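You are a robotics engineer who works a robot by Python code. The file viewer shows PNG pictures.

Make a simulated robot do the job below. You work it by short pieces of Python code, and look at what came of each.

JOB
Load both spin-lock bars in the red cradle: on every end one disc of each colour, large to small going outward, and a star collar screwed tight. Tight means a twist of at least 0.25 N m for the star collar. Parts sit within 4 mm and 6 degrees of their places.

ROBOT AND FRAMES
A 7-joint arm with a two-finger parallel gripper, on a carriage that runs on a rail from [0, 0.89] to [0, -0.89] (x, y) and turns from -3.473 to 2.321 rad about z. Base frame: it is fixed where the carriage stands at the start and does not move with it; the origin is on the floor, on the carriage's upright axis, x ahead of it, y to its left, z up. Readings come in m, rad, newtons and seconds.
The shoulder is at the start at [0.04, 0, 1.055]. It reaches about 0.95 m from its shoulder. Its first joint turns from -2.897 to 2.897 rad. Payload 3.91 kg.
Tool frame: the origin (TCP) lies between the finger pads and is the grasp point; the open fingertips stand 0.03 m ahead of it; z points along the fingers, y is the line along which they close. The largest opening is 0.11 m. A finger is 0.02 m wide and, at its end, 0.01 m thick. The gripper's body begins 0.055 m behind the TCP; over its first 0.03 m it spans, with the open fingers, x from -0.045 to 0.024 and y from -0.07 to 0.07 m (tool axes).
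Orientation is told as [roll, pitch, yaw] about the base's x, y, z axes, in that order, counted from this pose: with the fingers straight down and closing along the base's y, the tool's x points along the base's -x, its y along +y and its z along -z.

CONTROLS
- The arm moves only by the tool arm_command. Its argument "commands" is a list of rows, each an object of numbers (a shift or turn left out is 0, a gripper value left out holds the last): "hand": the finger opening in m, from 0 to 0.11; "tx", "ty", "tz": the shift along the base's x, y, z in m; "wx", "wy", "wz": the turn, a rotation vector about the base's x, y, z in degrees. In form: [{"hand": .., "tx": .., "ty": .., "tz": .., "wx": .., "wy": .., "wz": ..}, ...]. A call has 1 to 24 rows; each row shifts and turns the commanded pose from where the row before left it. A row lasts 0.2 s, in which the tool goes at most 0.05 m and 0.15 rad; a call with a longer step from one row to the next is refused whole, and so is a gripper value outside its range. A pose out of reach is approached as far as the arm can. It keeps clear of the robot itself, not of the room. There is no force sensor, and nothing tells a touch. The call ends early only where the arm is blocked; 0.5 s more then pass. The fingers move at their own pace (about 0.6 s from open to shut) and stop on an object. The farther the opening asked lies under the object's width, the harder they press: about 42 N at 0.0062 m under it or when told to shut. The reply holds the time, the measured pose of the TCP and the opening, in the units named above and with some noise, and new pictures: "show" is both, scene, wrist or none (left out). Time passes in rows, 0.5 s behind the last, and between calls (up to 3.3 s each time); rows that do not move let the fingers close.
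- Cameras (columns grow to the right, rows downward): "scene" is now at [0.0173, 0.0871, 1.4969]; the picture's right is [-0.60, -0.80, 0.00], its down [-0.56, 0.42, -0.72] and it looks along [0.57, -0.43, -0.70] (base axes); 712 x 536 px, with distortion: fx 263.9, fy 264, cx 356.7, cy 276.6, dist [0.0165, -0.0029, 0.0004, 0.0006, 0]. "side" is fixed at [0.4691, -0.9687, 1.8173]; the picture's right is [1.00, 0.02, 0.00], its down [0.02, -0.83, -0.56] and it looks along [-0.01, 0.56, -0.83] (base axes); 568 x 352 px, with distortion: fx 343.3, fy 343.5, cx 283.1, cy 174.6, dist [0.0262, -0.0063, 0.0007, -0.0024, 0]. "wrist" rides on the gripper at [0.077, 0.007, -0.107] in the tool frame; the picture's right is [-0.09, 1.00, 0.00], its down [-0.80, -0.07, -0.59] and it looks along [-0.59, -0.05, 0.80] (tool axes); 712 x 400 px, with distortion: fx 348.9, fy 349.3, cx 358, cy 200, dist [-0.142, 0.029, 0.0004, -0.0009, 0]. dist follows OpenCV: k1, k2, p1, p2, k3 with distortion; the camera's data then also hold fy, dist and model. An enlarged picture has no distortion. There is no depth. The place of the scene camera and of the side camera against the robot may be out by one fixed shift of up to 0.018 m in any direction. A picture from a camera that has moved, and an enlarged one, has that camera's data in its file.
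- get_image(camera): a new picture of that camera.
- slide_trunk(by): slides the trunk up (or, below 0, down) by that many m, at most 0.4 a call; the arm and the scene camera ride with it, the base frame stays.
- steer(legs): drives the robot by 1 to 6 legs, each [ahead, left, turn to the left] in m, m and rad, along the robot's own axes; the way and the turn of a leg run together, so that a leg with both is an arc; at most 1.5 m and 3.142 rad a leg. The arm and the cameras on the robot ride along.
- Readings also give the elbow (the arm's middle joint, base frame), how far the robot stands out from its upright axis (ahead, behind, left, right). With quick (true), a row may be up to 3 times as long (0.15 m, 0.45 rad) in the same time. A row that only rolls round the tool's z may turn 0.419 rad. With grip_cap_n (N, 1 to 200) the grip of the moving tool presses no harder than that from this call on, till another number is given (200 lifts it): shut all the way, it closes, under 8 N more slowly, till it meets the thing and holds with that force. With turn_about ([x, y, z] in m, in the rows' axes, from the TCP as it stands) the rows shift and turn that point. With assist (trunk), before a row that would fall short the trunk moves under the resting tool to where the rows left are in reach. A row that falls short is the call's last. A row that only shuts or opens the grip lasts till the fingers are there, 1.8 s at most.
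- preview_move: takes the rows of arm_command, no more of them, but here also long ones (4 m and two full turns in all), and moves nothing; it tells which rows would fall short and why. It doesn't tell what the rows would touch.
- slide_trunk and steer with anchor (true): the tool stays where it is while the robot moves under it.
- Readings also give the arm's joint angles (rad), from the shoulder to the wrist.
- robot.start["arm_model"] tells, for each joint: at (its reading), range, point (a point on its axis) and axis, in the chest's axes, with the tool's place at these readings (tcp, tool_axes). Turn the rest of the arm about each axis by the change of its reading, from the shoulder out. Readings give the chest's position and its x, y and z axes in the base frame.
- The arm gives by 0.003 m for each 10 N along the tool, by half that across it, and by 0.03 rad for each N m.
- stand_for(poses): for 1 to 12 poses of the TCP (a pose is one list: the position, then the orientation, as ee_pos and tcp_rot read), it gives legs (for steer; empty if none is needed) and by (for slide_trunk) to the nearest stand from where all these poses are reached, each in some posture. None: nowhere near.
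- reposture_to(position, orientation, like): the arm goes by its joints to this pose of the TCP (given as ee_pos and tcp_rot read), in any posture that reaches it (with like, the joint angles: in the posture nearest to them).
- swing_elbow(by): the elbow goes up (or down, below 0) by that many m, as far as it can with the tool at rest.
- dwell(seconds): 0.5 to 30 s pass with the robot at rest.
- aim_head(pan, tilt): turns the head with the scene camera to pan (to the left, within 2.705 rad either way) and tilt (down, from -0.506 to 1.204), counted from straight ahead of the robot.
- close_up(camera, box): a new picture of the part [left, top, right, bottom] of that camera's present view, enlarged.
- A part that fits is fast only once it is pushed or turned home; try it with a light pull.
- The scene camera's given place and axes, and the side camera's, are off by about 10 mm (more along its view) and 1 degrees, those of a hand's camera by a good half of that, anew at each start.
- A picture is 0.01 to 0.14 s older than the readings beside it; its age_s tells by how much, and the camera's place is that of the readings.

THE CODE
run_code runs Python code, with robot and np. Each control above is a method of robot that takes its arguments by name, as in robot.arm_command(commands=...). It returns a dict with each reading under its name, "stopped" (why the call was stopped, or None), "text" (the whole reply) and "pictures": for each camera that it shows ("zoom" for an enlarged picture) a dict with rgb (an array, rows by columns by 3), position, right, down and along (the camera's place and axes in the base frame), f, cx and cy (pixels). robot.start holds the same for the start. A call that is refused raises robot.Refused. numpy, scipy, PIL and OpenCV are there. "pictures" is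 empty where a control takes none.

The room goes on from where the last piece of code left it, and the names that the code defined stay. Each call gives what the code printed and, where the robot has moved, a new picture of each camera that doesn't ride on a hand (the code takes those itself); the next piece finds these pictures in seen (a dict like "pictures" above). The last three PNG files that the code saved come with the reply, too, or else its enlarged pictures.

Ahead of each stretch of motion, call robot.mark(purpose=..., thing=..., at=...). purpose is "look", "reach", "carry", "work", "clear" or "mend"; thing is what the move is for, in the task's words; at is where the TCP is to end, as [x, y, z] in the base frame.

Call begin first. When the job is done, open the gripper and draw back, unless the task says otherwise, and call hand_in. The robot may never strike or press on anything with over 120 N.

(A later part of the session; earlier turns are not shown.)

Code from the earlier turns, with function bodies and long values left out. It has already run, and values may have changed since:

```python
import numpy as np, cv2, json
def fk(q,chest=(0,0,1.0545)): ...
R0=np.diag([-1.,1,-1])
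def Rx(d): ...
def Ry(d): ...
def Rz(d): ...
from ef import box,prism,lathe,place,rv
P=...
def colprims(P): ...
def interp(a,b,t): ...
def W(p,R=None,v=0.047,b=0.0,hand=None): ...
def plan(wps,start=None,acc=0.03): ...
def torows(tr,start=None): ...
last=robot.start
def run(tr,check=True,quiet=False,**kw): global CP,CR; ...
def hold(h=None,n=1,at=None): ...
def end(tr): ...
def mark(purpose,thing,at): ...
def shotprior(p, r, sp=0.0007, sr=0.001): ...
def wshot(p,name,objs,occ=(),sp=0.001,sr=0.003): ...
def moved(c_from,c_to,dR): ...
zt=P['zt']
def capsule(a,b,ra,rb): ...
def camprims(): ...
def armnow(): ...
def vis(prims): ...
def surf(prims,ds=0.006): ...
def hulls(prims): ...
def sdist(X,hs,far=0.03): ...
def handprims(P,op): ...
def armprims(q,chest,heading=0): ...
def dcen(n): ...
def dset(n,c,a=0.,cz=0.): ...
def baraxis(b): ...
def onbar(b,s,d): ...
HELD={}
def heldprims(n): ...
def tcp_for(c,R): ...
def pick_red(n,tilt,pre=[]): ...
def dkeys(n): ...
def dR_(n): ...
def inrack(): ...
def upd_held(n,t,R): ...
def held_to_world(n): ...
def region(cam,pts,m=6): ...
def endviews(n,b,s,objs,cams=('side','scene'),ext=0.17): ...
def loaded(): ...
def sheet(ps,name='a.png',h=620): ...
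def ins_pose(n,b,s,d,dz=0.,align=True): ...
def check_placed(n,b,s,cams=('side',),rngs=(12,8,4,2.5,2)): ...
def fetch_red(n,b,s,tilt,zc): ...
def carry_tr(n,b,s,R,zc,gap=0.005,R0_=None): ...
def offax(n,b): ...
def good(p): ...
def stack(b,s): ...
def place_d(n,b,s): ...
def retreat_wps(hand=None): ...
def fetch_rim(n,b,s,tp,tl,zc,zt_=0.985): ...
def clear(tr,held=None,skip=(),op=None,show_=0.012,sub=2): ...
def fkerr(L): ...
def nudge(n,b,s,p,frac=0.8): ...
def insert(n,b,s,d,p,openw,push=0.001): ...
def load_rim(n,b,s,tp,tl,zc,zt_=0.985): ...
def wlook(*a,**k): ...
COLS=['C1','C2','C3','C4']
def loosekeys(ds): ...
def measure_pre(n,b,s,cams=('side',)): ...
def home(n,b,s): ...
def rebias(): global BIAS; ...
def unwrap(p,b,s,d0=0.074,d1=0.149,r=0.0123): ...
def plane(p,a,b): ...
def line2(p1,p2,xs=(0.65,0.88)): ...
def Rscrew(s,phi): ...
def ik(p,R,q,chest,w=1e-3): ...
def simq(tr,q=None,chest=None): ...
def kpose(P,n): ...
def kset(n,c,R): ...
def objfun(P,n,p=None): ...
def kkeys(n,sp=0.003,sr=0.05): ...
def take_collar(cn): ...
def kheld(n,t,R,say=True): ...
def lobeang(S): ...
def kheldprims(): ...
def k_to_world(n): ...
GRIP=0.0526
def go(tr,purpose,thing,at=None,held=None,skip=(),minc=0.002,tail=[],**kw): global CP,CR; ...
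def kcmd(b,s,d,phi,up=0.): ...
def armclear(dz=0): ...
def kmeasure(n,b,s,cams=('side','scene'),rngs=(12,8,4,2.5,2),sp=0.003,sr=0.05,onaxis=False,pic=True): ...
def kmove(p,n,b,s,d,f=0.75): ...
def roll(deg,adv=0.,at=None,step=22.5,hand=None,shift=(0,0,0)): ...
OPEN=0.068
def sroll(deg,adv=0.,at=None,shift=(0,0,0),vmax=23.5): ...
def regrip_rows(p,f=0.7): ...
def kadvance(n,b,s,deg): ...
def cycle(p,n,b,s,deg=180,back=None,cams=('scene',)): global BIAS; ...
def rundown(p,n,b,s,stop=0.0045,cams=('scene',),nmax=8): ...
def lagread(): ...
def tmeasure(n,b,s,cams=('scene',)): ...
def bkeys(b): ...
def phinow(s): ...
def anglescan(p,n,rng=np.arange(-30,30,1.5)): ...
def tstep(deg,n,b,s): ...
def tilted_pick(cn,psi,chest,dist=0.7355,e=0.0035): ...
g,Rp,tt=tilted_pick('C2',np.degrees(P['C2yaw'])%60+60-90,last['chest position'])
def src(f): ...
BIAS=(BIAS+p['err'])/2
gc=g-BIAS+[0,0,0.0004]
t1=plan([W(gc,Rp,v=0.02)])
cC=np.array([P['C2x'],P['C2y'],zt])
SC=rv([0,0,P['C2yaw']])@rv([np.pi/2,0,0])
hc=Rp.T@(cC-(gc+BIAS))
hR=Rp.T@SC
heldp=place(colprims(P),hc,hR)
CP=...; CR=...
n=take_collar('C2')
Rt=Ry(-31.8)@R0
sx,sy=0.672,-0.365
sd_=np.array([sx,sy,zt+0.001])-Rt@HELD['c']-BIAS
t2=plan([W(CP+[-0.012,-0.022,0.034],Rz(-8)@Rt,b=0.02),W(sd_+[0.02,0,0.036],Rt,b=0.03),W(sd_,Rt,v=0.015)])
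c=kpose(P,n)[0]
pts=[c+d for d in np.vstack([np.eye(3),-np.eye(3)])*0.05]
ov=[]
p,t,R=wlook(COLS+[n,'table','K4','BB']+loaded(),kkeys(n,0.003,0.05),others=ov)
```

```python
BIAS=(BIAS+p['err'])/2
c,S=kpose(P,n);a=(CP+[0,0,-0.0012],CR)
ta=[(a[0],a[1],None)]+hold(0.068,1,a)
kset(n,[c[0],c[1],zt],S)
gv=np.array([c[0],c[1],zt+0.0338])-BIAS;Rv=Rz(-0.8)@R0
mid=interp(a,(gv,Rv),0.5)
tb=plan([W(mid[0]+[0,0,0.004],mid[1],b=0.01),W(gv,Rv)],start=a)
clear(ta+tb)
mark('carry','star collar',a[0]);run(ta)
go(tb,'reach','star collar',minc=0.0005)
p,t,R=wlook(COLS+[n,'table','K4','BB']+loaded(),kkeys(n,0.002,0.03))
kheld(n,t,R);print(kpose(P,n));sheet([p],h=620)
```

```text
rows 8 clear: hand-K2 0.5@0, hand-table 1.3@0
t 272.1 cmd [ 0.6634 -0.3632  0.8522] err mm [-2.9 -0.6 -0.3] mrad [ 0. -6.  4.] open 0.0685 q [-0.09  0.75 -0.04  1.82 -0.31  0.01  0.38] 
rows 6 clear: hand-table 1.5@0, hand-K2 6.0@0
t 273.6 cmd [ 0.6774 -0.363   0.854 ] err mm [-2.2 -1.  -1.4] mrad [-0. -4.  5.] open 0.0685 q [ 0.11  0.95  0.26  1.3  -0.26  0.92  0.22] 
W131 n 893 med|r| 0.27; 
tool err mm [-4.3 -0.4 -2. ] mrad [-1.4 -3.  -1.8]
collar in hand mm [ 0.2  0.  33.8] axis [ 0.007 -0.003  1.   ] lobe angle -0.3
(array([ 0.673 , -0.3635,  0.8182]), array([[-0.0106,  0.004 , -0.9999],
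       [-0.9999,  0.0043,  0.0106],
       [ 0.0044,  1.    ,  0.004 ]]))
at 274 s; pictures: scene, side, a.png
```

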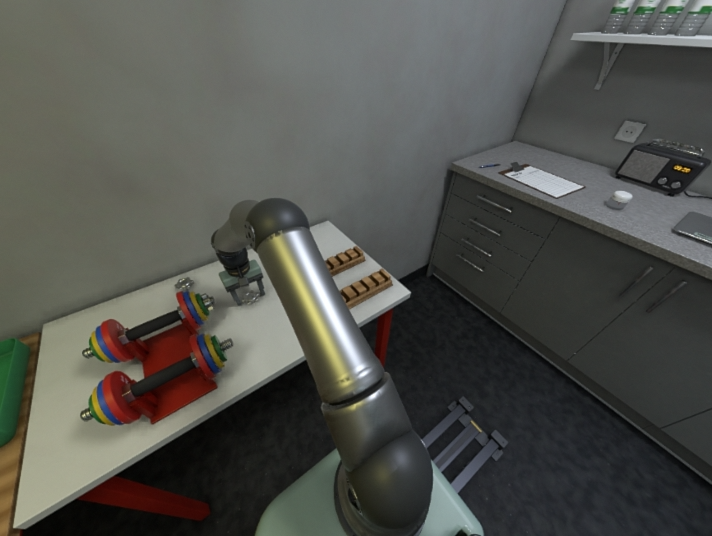

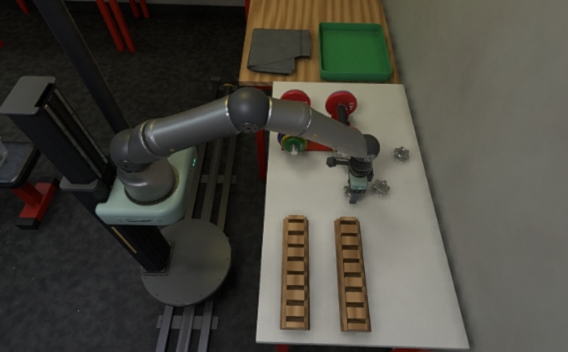

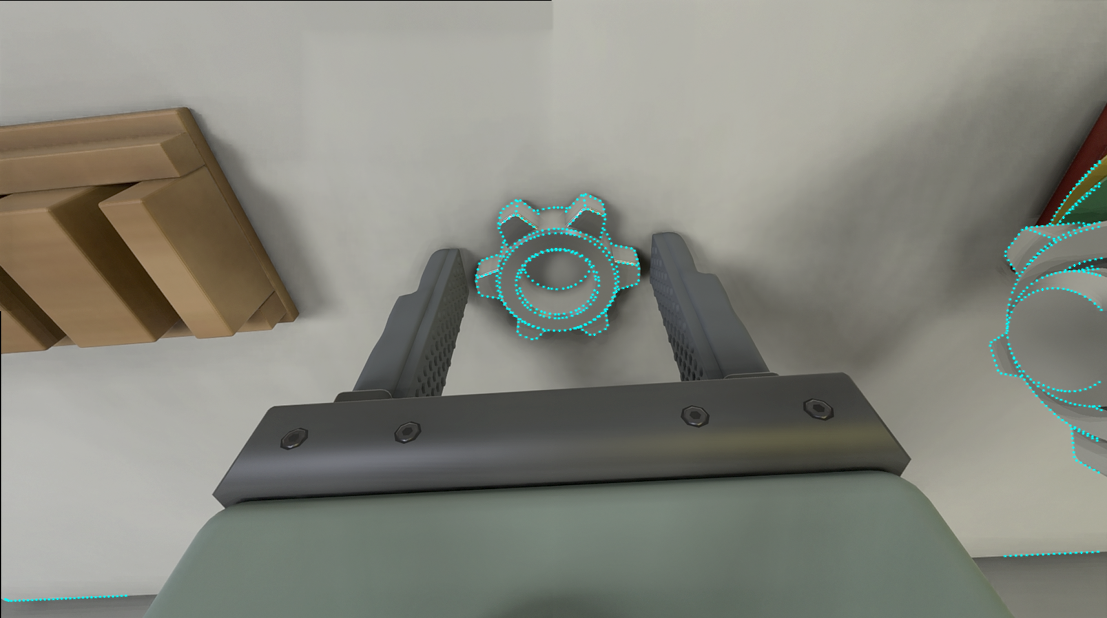

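```python
mark('reach','star collar',CP);run(hold(GRIP,1))
p,t,R=wlook(COLS+[n,'table','K4','BB']+loaded(),kkeys(n,0.002,0.03))
kheld(n,t,R);BIAS=(BIAS+p['err'])/2
b,s='BA',-1
e=kcmd(b,s,P['bL']+0.003,-90);e0=kcmd(b,s,P['bL']+0.028,-90)
t4=plan([W(CP+[-0.01,0,0.05],CR,b=0.04),W(e0[0]+[0.004,0,0.008],e0[1],b=0.02),W(*e,v=0.02)])
clear(t4,kheldprims(),skip=[n],show_=0.03)
t5=sroll(180,0,e);t5+=sroll(-180,0,end(t5))
clear(t4+t5,None,skip=[n],show_=0.03)
Q=simq(t4+t5);print(Q[[0,4,8,len(t4)-1,len(t4)+8,-1]].round(2))
for i in [0,4,8,len(t4)-1,len(t4)+8]:print(fk(Q[i,:7],last['chest position'])[2][[3,5]].round(3).tolist())
print(robot.preview_move(commands=torows(t4))['text'][:600])
```

```text
t 274.4 cmd [ 0.6774 -0.363   0.854 ] err mm [-1.6  0.2 -2.9] mrad [-0. -4.  5.] open 0.0575 q [ 0.11  0.95  0.26  1.3  -0.26  0.92  0.22] 
W132 n 904 med|r| 0.28; 
tool err mm [-4.   0.1 -1.8] mrad [-1.7 -3.  -1.5]
collar in hand mm [ 0.6 -0.2 33.8] axis [ 0.009 -0.001  1.   ] lobe angle -0.4
rows 14 clear: held-BA 5.5@13, held-table 10.3@0, hand-R1 12.2@13, hand-table 14.3@0, hand-BA 18.6@13
rows 32 clear: hand-R1 12.2@13, hand-table 14.3@0, hand-BA 18.2@17
[[ 0.11  0.92  0.27  1.3  -0.26  0.96  0.22  0.  ]
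 [ 0.51  0.84  0.6   1.59  0.09  0.85 -0.13  0.  ]
 [ 0.89  1.05  0.9   1.78  0.36  0.86 -0.48  0.  ]
 [ 1.07  1.4   1.03  1.93  0.5   0.9  -0.75  0.  ]
 [ 0.65  1.03  0.47  1.93  1.07  1.31  1.95  0.  ]
 [ 1.05  1.38  1.    1.93  0.54  0.92 -0.79  0.  ]]
[[0.362, -0.418, 1.257], [0.673, -0.363, 1.08]]
[[0.315, -0.521, 1.286], [0.609, -0.452, 1.086]]
[[0.278, -0.636, 1.225], [0.547, -0.519, 1.012]]
[[0.25, -0.707, 1.099], [0.483, -0.51, 0.905]]
[[0.323, -0.587, 1.221], [0.483, -0.51, 0.905]]
every row is in reach
at 274 s; pictures: scene, side, 1420_zoom.png, 1421_zoom.png, 1422_zoom.png
```

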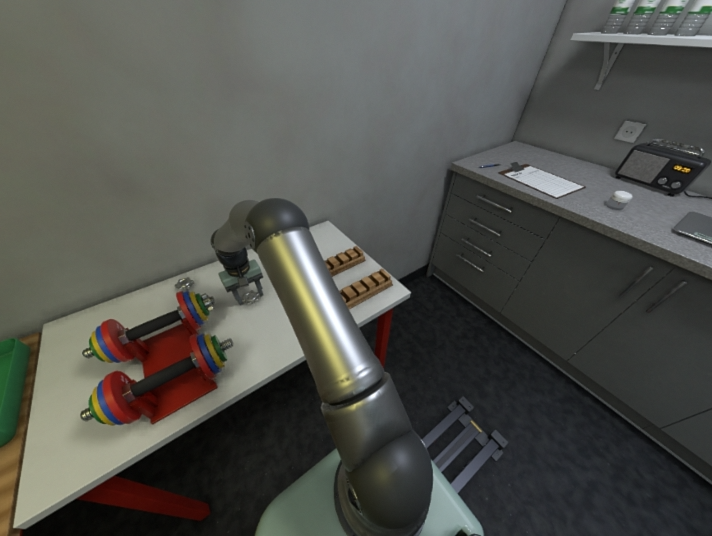

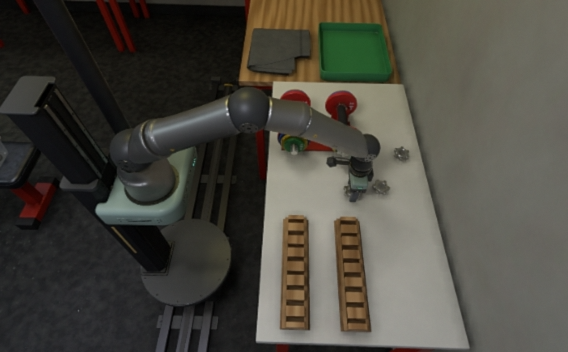

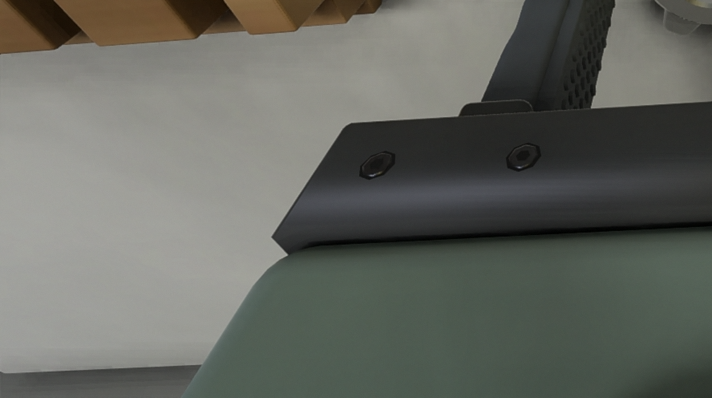

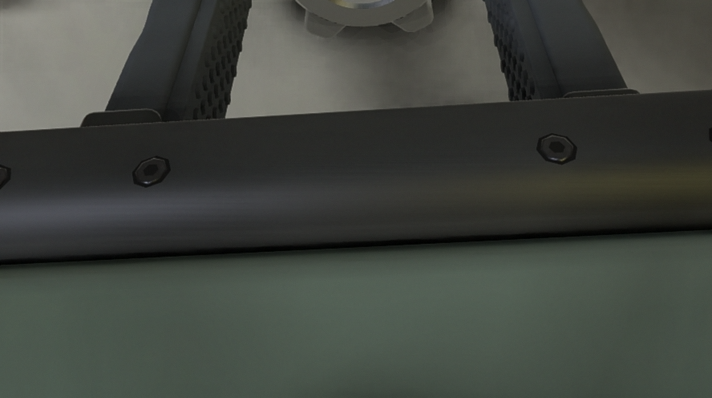

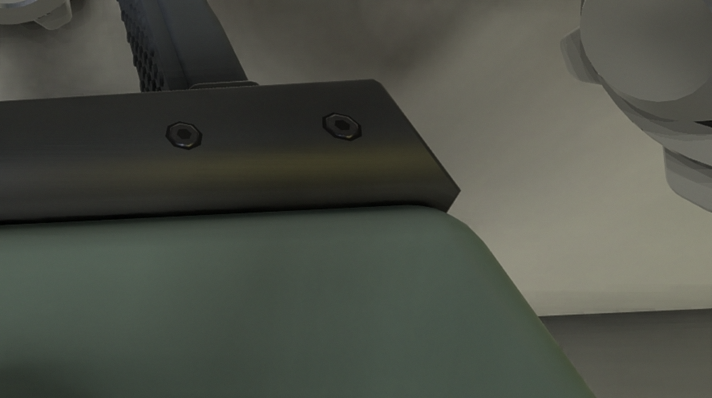

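```python
go(t4,'carry','star collar',held=kheldprims(),skip=[n])
k_to_world(n);p=kmeasure(n,b,s);armclear()
```

```text
rows 14 clear: held-BA 5.5@13, held-table 10.3@0
t 277.7 cmd [ 0.4837 -0.3055  0.9052] err mm [-1.9  0.1 -1.7] mrad [-3.8  3.  -8.8] open 0.0575 q [ 1.09  1.42  1.03  1.94  0.48  0.88 -0.74] 
W133 n 2114 med|r| 0.22; side n 1334 med|r| 0.30; sC134 n 809 med|r| 0.35; 
tool err mm [-4.2 -1.6 -3.1] mrad [-2.3  3.4 -8. ]
collar: face at 0.1529 (-4.1 mm past the tip, 31.5 mm to the green disc) off axis [-0.3  0.  -1.2] tilt deg [ 0.  -0.  -0.2] angle 89.6
collar in hand mm [ 0.7 -0.1 33.9] axis [0.011 0.002 1.   ] lobe angle -0.6
BAx 0.4795, BAy -0.1204, BAyaw -0.0008
arm clear {'table': 45, 'R1': 11}
at 278 s; pictures: scene, side, a.png
```

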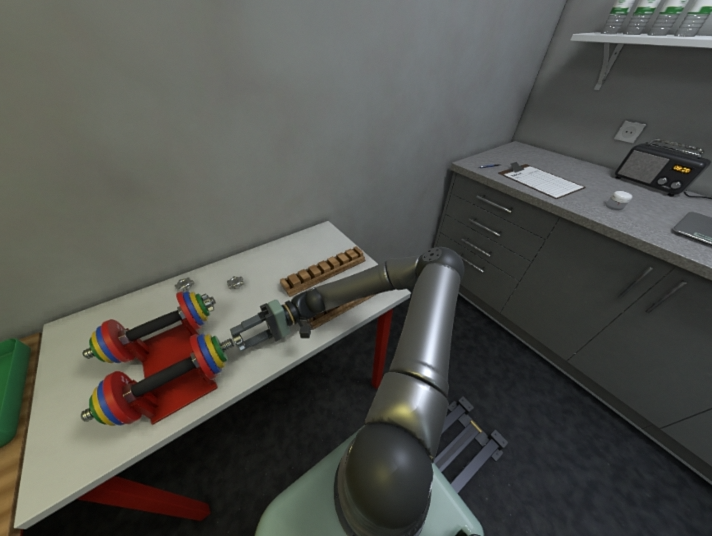

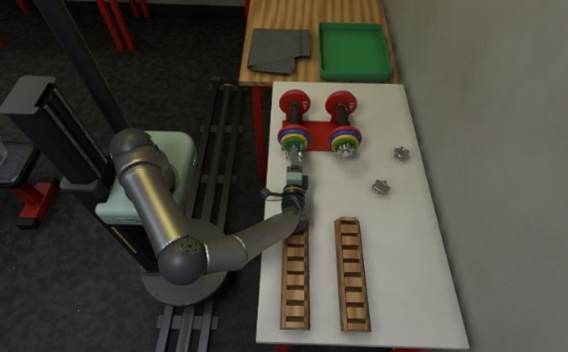

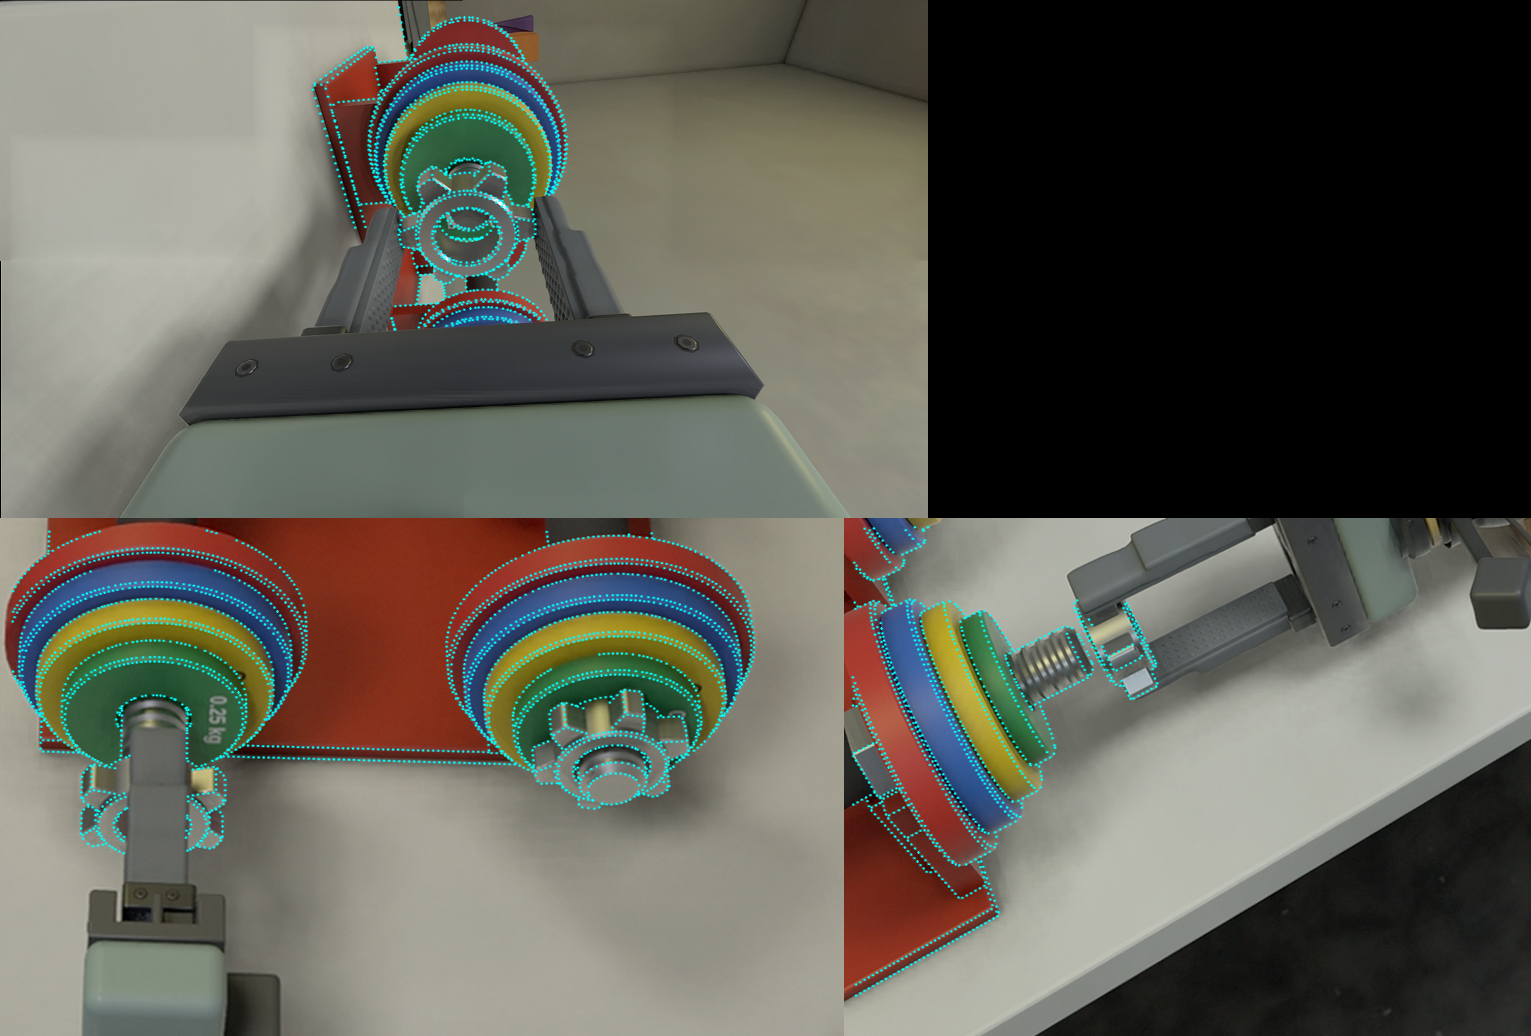

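```python
dv=kmove(p,n,b,s,0.1420);print(dv)
BIAS=(BIAS+p['err'])/2
lat=dv*[1,0,1]
tr=[(CP+lat+[0,0.003,0],CR,None),(CP+lat+[0,0.0075,0],CR,None),(CP+dv,CR,None)]
mark('work','star collar',CP+dv);run(tr)
kset(n,onbar(b,s,0.145),CR@HELD['R']);p=kmeasure(n,b,s)
```

```text
[0.0002 0.0106 0.0009]
t 278.5 cmd [ 0.4839 -0.2949  0.9062] err mm [-2.7 -3.1 -1. ] mrad [ 1.2 -1.  -6.8] open 0.0575 q [ 1.08  1.42  1.04  1.95  0.49  0.86 -0.75] 
W135 n 2036 med|r| 0.22; side n 1318 med|r| 0.28; sC136 n 823 med|r| 0.38; 
tool err mm [-4.1 -4.4 -2.6] mrad [ 1.1 -0.5 -7.5]
collar: face at 0.1449 (3.8 mm past the tip, 23.7 mm to the green disc) off axis [-0.1  0.   0.3] tilt deg [-0.1  0.  -0.3] angle 89.5
collar in hand mm [ 0.8 -0.1 34. ] axis [0.013 0.001 1.   ] lobe angle -0.4
BAx 0.4795, BAy -0.1205, BAyaw -0.0006
at 279 s; pictures: scene, side, a.png
```

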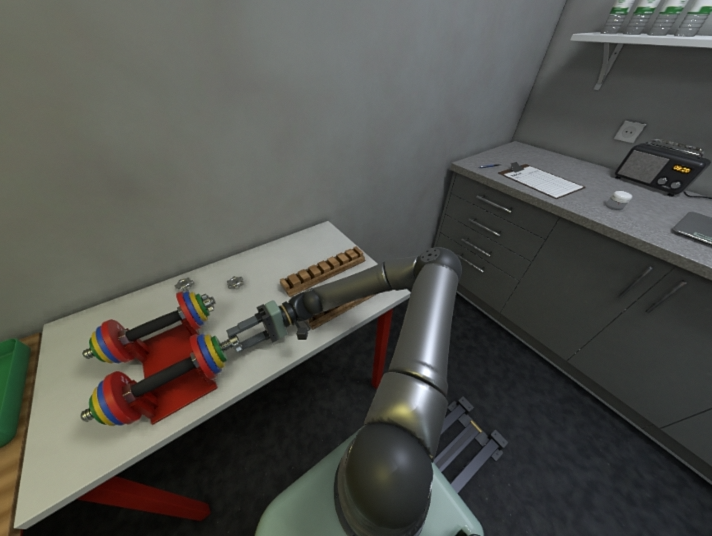

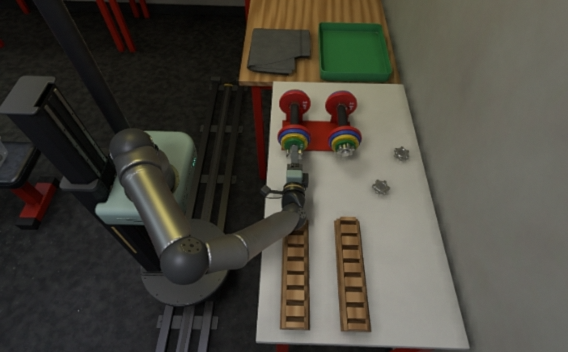

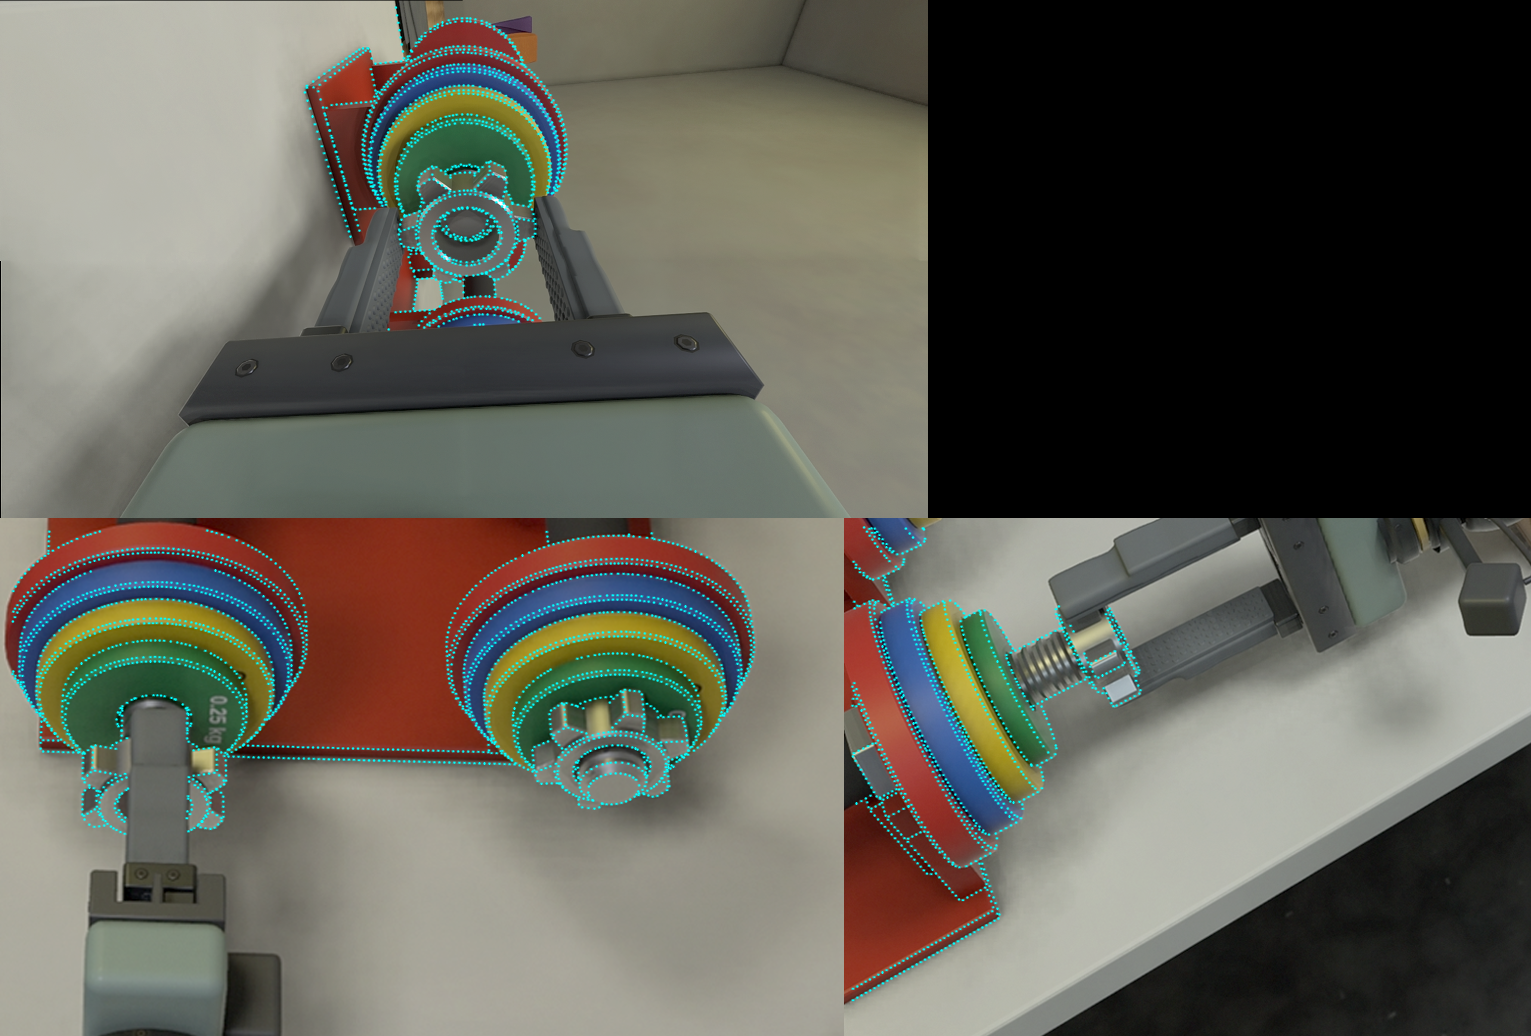

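```python
ec=CR@(HELD['c']*[1,1,0])*2
mark('work','star collar',onbar(b,s,0.1212+0.034))
run(sroll(180,0.0012,shift=ec*0.8))
kadvance(n,b,s,180);p=kmeasure(n,b,s)
```

```text
t 280.7 cmd [ 0.4826 -0.2937  0.906 ] err mm [-3.3 -0.2 -1.7] mrad [-0.8 -8.   3.7] open 0.0575 q [0.67 1.04 0.5  1.96 1.08 1.27 1.93] 
W137 n 1917 med|r| 0.31; side n 1313 med|r| 0.30; sC138 n 825 med|r| 0.40; 
tool err mm [-3.6 -3.2 -2.6] mrad [ -7.  -10.7   3. ]
collar: face at 0.1421 (6.7 mm past the tip, 20.8 mm to the green disc) off axis [-0.   0.   0.3] tilt deg [-0.1  0.   0.1] angle -90.8
collar in hand mm [ 0.4 -0.3 34.4] axis [ 0.004 -0.008  1.   ] lobe angle -0.1
BAx 0.4795, BAy -0.1204, BAyaw -0.0009
at 281 s; pictures: scene, side, a.png
```

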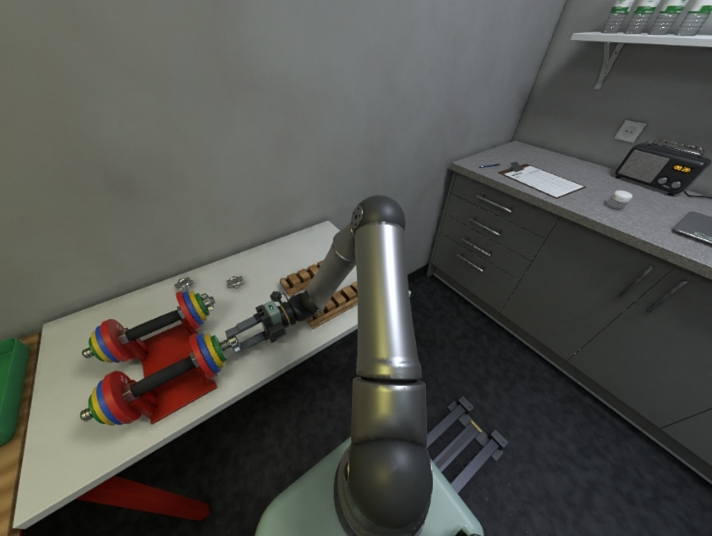

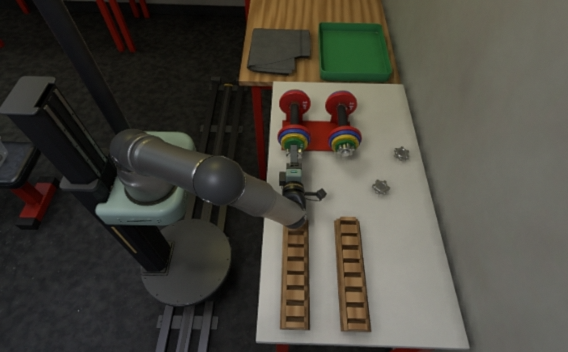

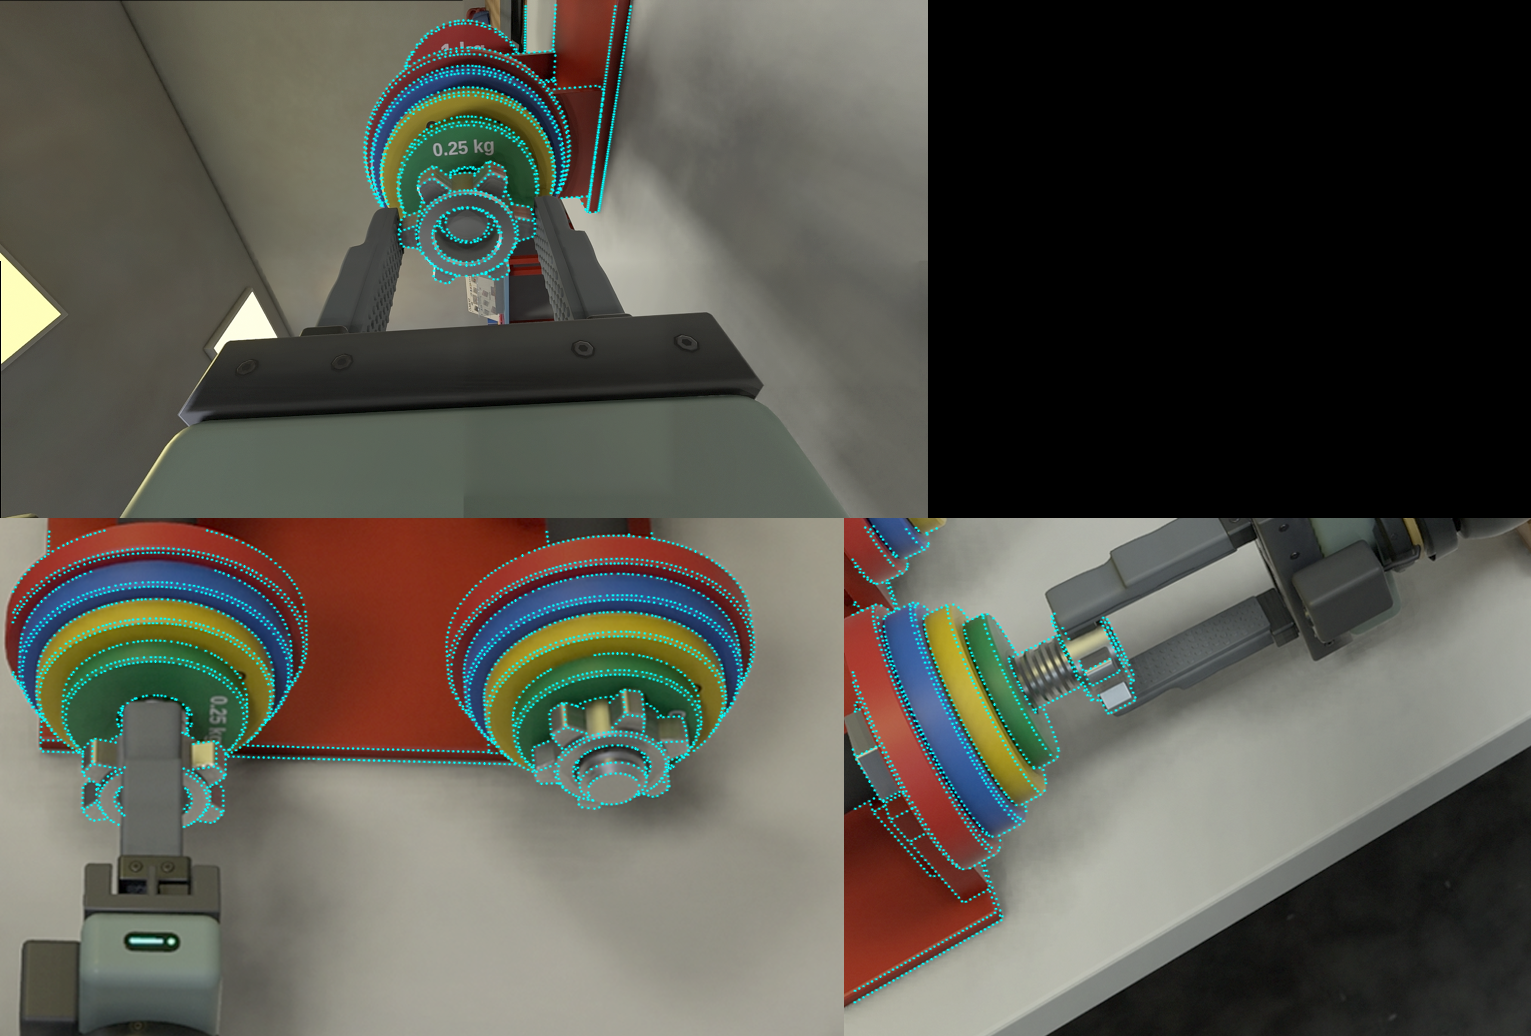

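```python
run([(CP-CR[:,2]*0.004,CR,None)])
p=kmeasure(n,b,s,cams=('scene',),pic=True)
```

```text
t 281.1 cmd [ 0.4826 -0.2977  0.906 ] err mm [-3.3  3.8 -1.7] mrad [ 0.2 -3.   4.7] open 0.0575 q [0.67 1.04 0.5  1.95 1.08 1.27 1.94] 
W139 n 1821 med|r| 0.49; sC140 n 747 med|r| 0.48; 
tool err mm [-5.  -0.3 -2.9] mrad [-4.  -2.4 -3.7]
collar: face at 0.1425 (6.2 mm past the tip, 21.2 mm to the green disc) off axis [-1.4  0.  -0.1] tilt deg [ 0.4 -0.   0.4] angle -90.5
collar in hand mm [ 0.2 -0.1 34.8] axis [0.003 0.003 1.   ] lobe angle -0.4
BAx 0.4794, BAy -0.1206, BAyaw -0.0011
at 281 s; pictures: scene, side, a.png
```

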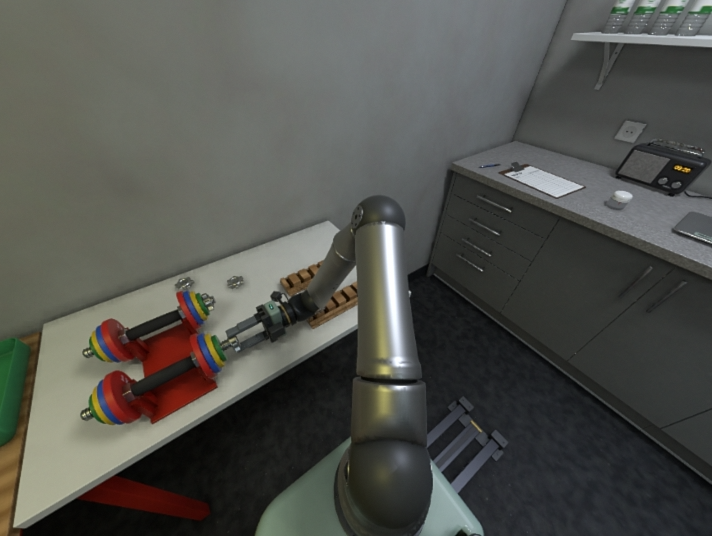

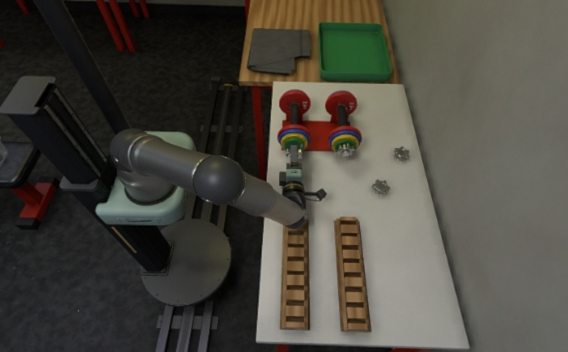

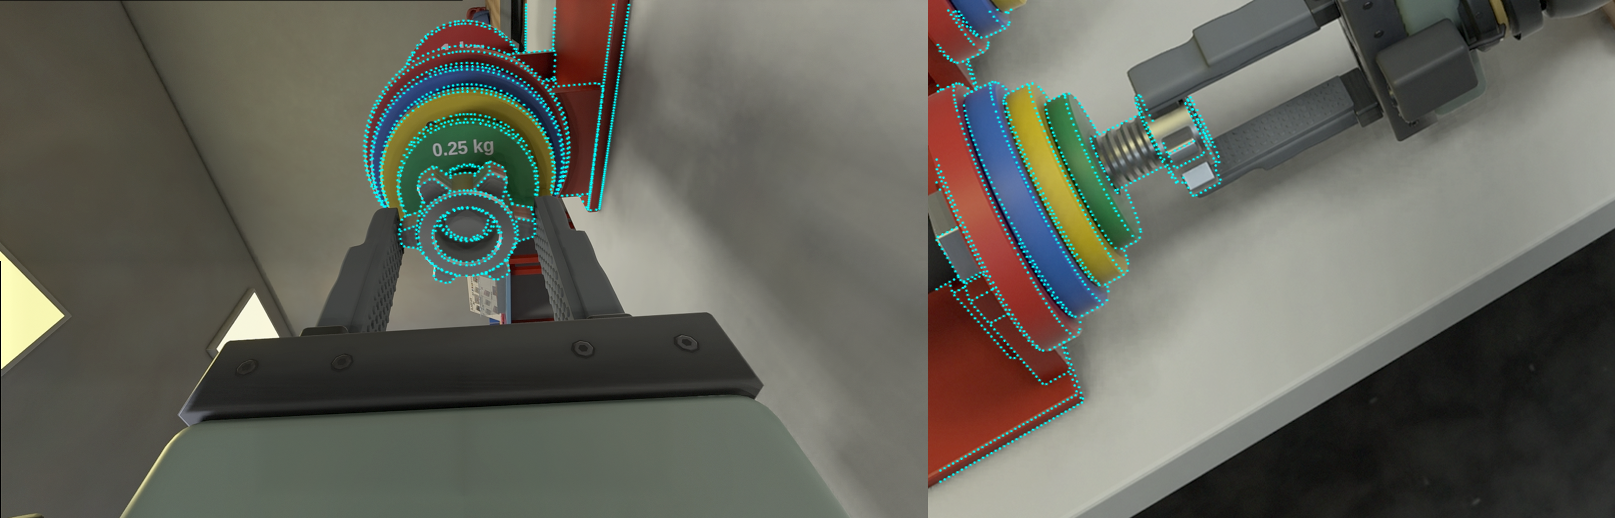

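```python
tgt=kcmd(b,s,0.1421,90)[0]+CR@(HELD['c']-[0,0,0.034])
print(tgt-CP)
a=(CP+(tgt-CP)*0.6,CR)
tr=[(a[0],a[1],OPEN)];tr+=sroll(-180,0,a,shift=(tgt-CP)*0.4)
run(tr)
kset(n,onbar(b,s,0.1421),kpose(P,n)[1])
p=kmeasure(n,b,s)
```

```text
[ 0.0007  0.0021 -0.0003]
t 283.6 cmd [ 0.4833 -0.2957  0.9057] err mm [-4.7  0.1 -1.4] mrad [-1.8 -6.  -6.9] open 0.0681 q [ 1.07  1.41  1.04  1.96  0.51  0.86 -0.77] 
W141 n 2093 med|r| 0.24; side n 1301 med|r| 0.27; sC142 n 813 med|r| 0.47; 
tool err mm [-4.5 -1.6 -2.4] mrad [-1.5 -5.4 -8.3]
collar: face at 0.1420 (6.7 mm past the tip, 20.7 mm to the green disc) off axis [-0.2  0.   0.2] tilt deg [-0.   0.  -0.4] angle -90.7
collar in hand mm [-0.1  0.2 34.8] axis [0.015 0.002 1.   ] lobe angle -0.4
BAx 0.4796, BAy -0.1204, BAyaw -0.0005
at 284 s; pictures: scene, side, a.png
```

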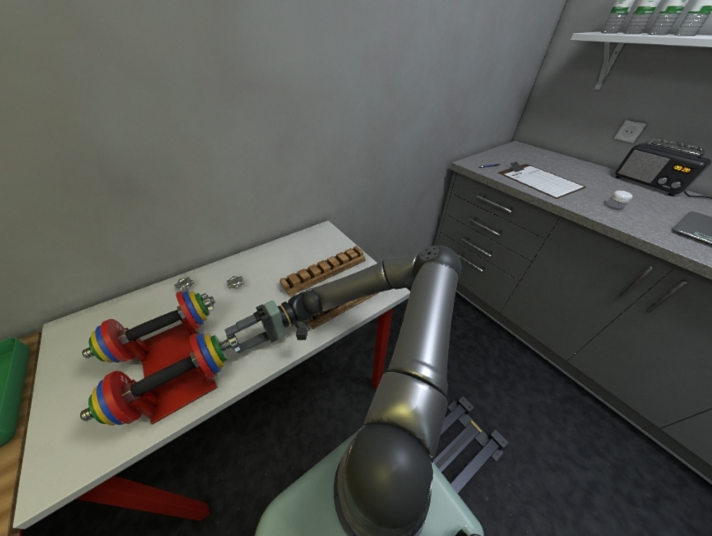

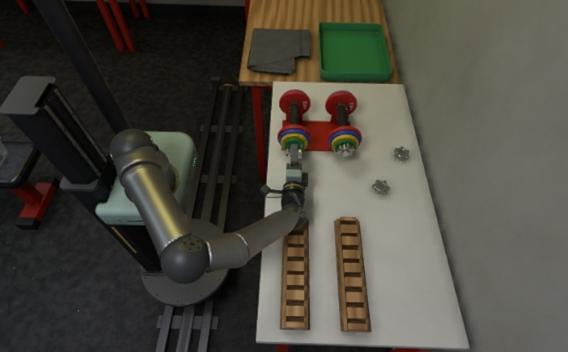

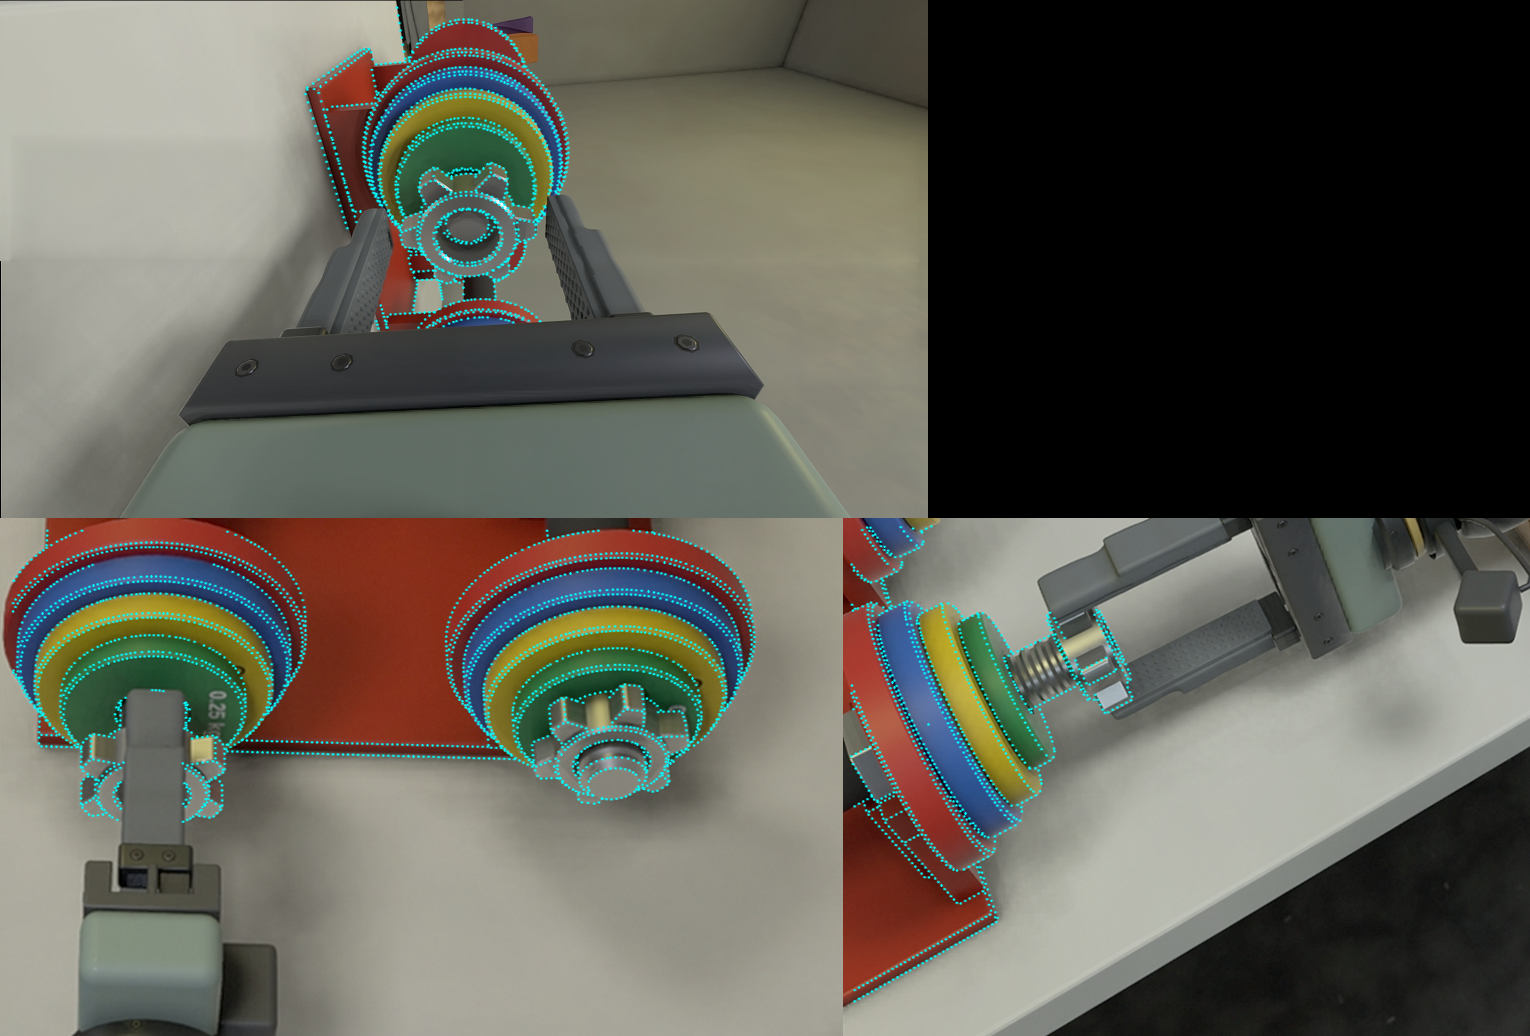

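```python
mark('work','star collar',onbar(b,s,0.1212+0.034))
p=rundown(p,n,b,s,stop=0.007,cams=('scene','side'),nmax=5)
sheet([p]+p['ov'],h=520);armclear()
```

```text
t 288.7 gap 17.7 mm d 0.1391 in hand [-0.7  0.2 34.3] lobe -0.6 bar y -0.1203 elbow z 1.100 q7 -0.79 fit True
t 293.7 gap 14.7 mm d 0.1360 in hand [ 0.  -0.  34.3] lobe -0.5 bar y -0.1203 elbow z 1.100 q7 -0.80 fit True
t 298.8 gap 11.7 mm d 0.1331 in hand [-0.5  0.5 34.6] lobe -0.3 bar y -0.1203 elbow z 1.105 q7 -0.83 fit True
t 303.9 gap 8.6 mm d 0.1300 in hand [-0.1  0.2 34.4] lobe -0.0 bar y -0.1203 elbow z 1.105 q7 -0.83 fit True
t 308.9 gap 5.6 mm d 0.1270 in hand [-0.6  0.5 33.5] lobe 0.2 bar y -0.1204 elbow z 1.111 q7 -0.84 fit True
arm clear {'table': 47, 'R1': 13}
at 309 s; pictures: scene, side, a.png
```

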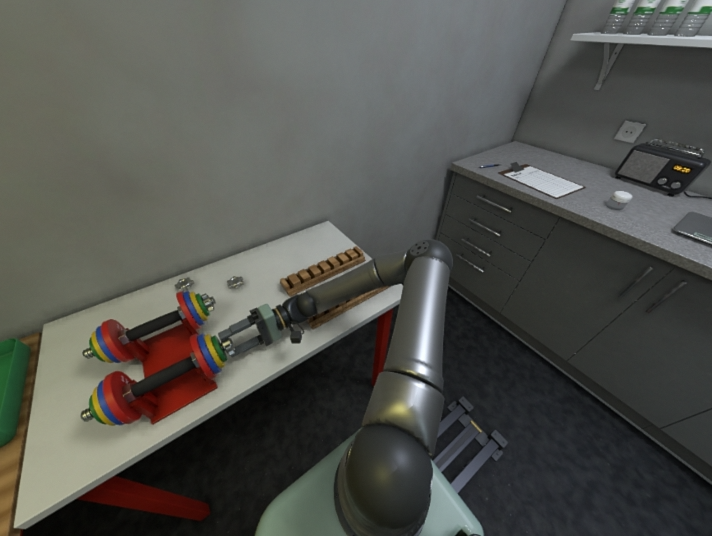

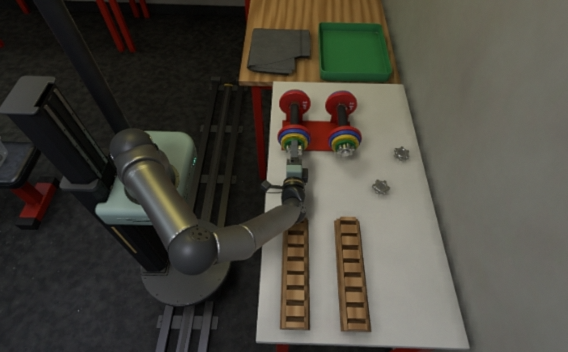

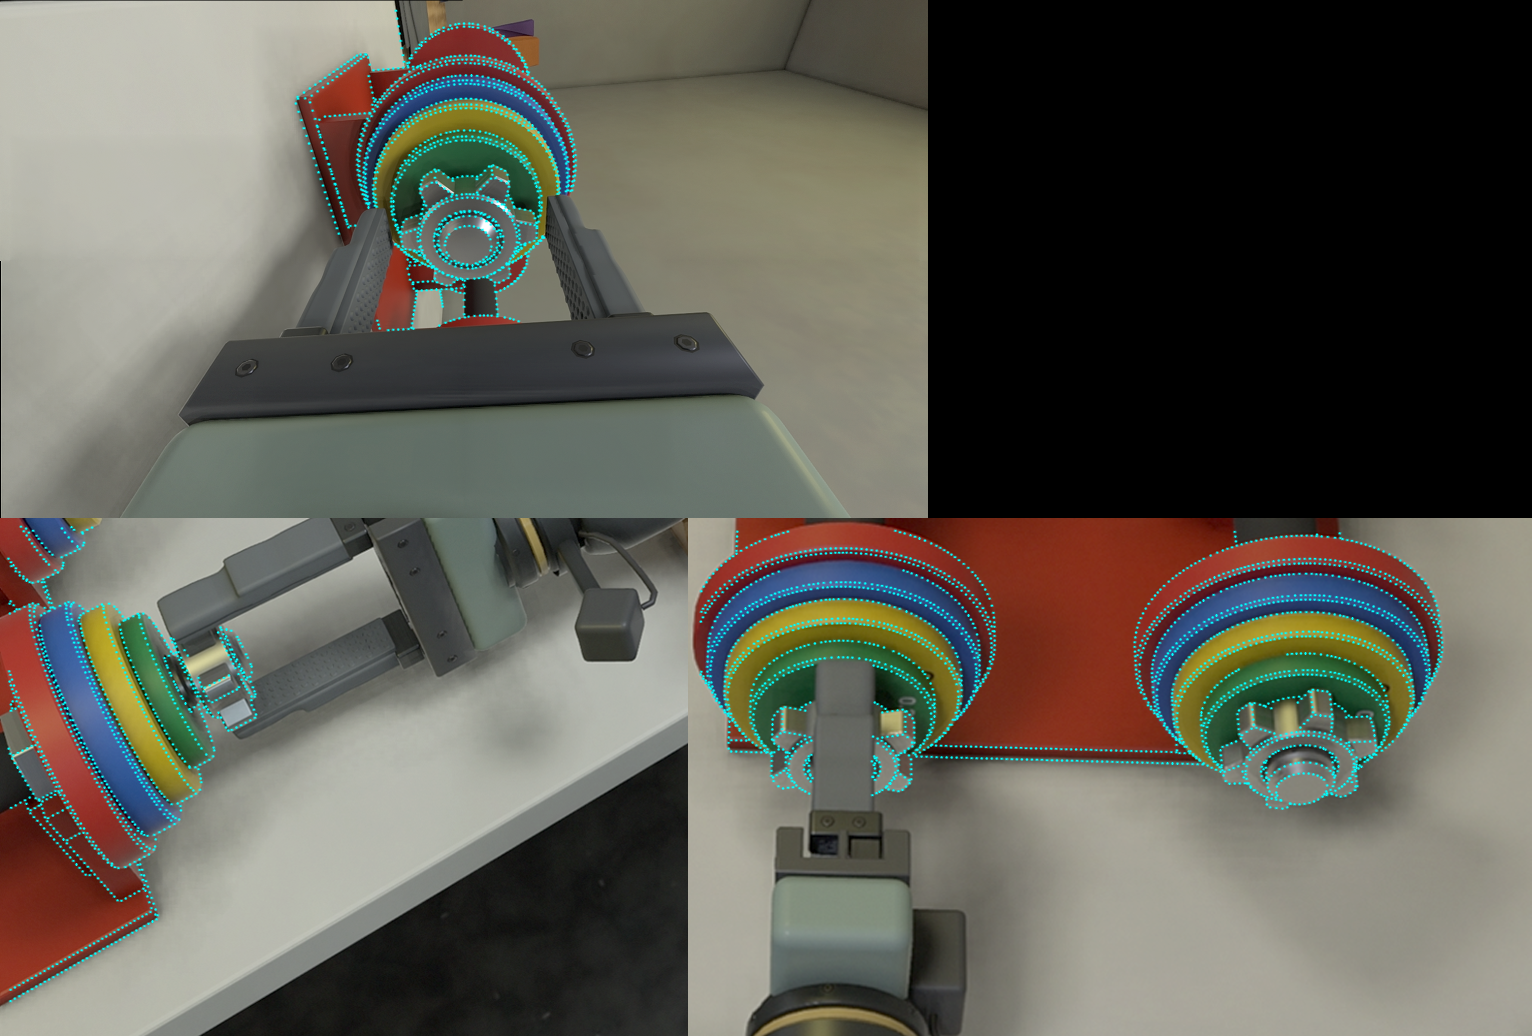

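```python
a=(CP,CR);tt=sroll(195,0.00325,a);tt+=sroll(-210,0,end(tt));clear(tt,None,skip=[n],show_=0.03,op=0.068);print(simq(tt)[:,:7].round(2)[[9,-1]])
p=cycle(p,n,b,s,deg=195,back=210,cams=('scene','side'))
sheet([p]+p['ov'],h=520);print(phinow(s),p['ang'])
```

```text
rows 21 clear: hand-D14g 6.8@18, hand-R1 12.0@16, hand-D15y 16.7@12, hand-BA 21.1@3, hand-table 24.5@1, hand-D17b 28.3@16
[[ 0.58  1.02  0.44  1.96  1.15  1.3   2.17]
 [ 1.01  1.39  1.01  1.96  0.58  0.85 -1.08]]
t 314.6 gap 2.5 mm d 0.1240 in hand [-0.3 -0.3 33.5] lobe -29.7 bar y -0.1203 elbow z 1.098 q7 -1.06 fit True
-104.99998685973607 -74.91172668843534
at 315 s; pictures: scene, side, a.png
```

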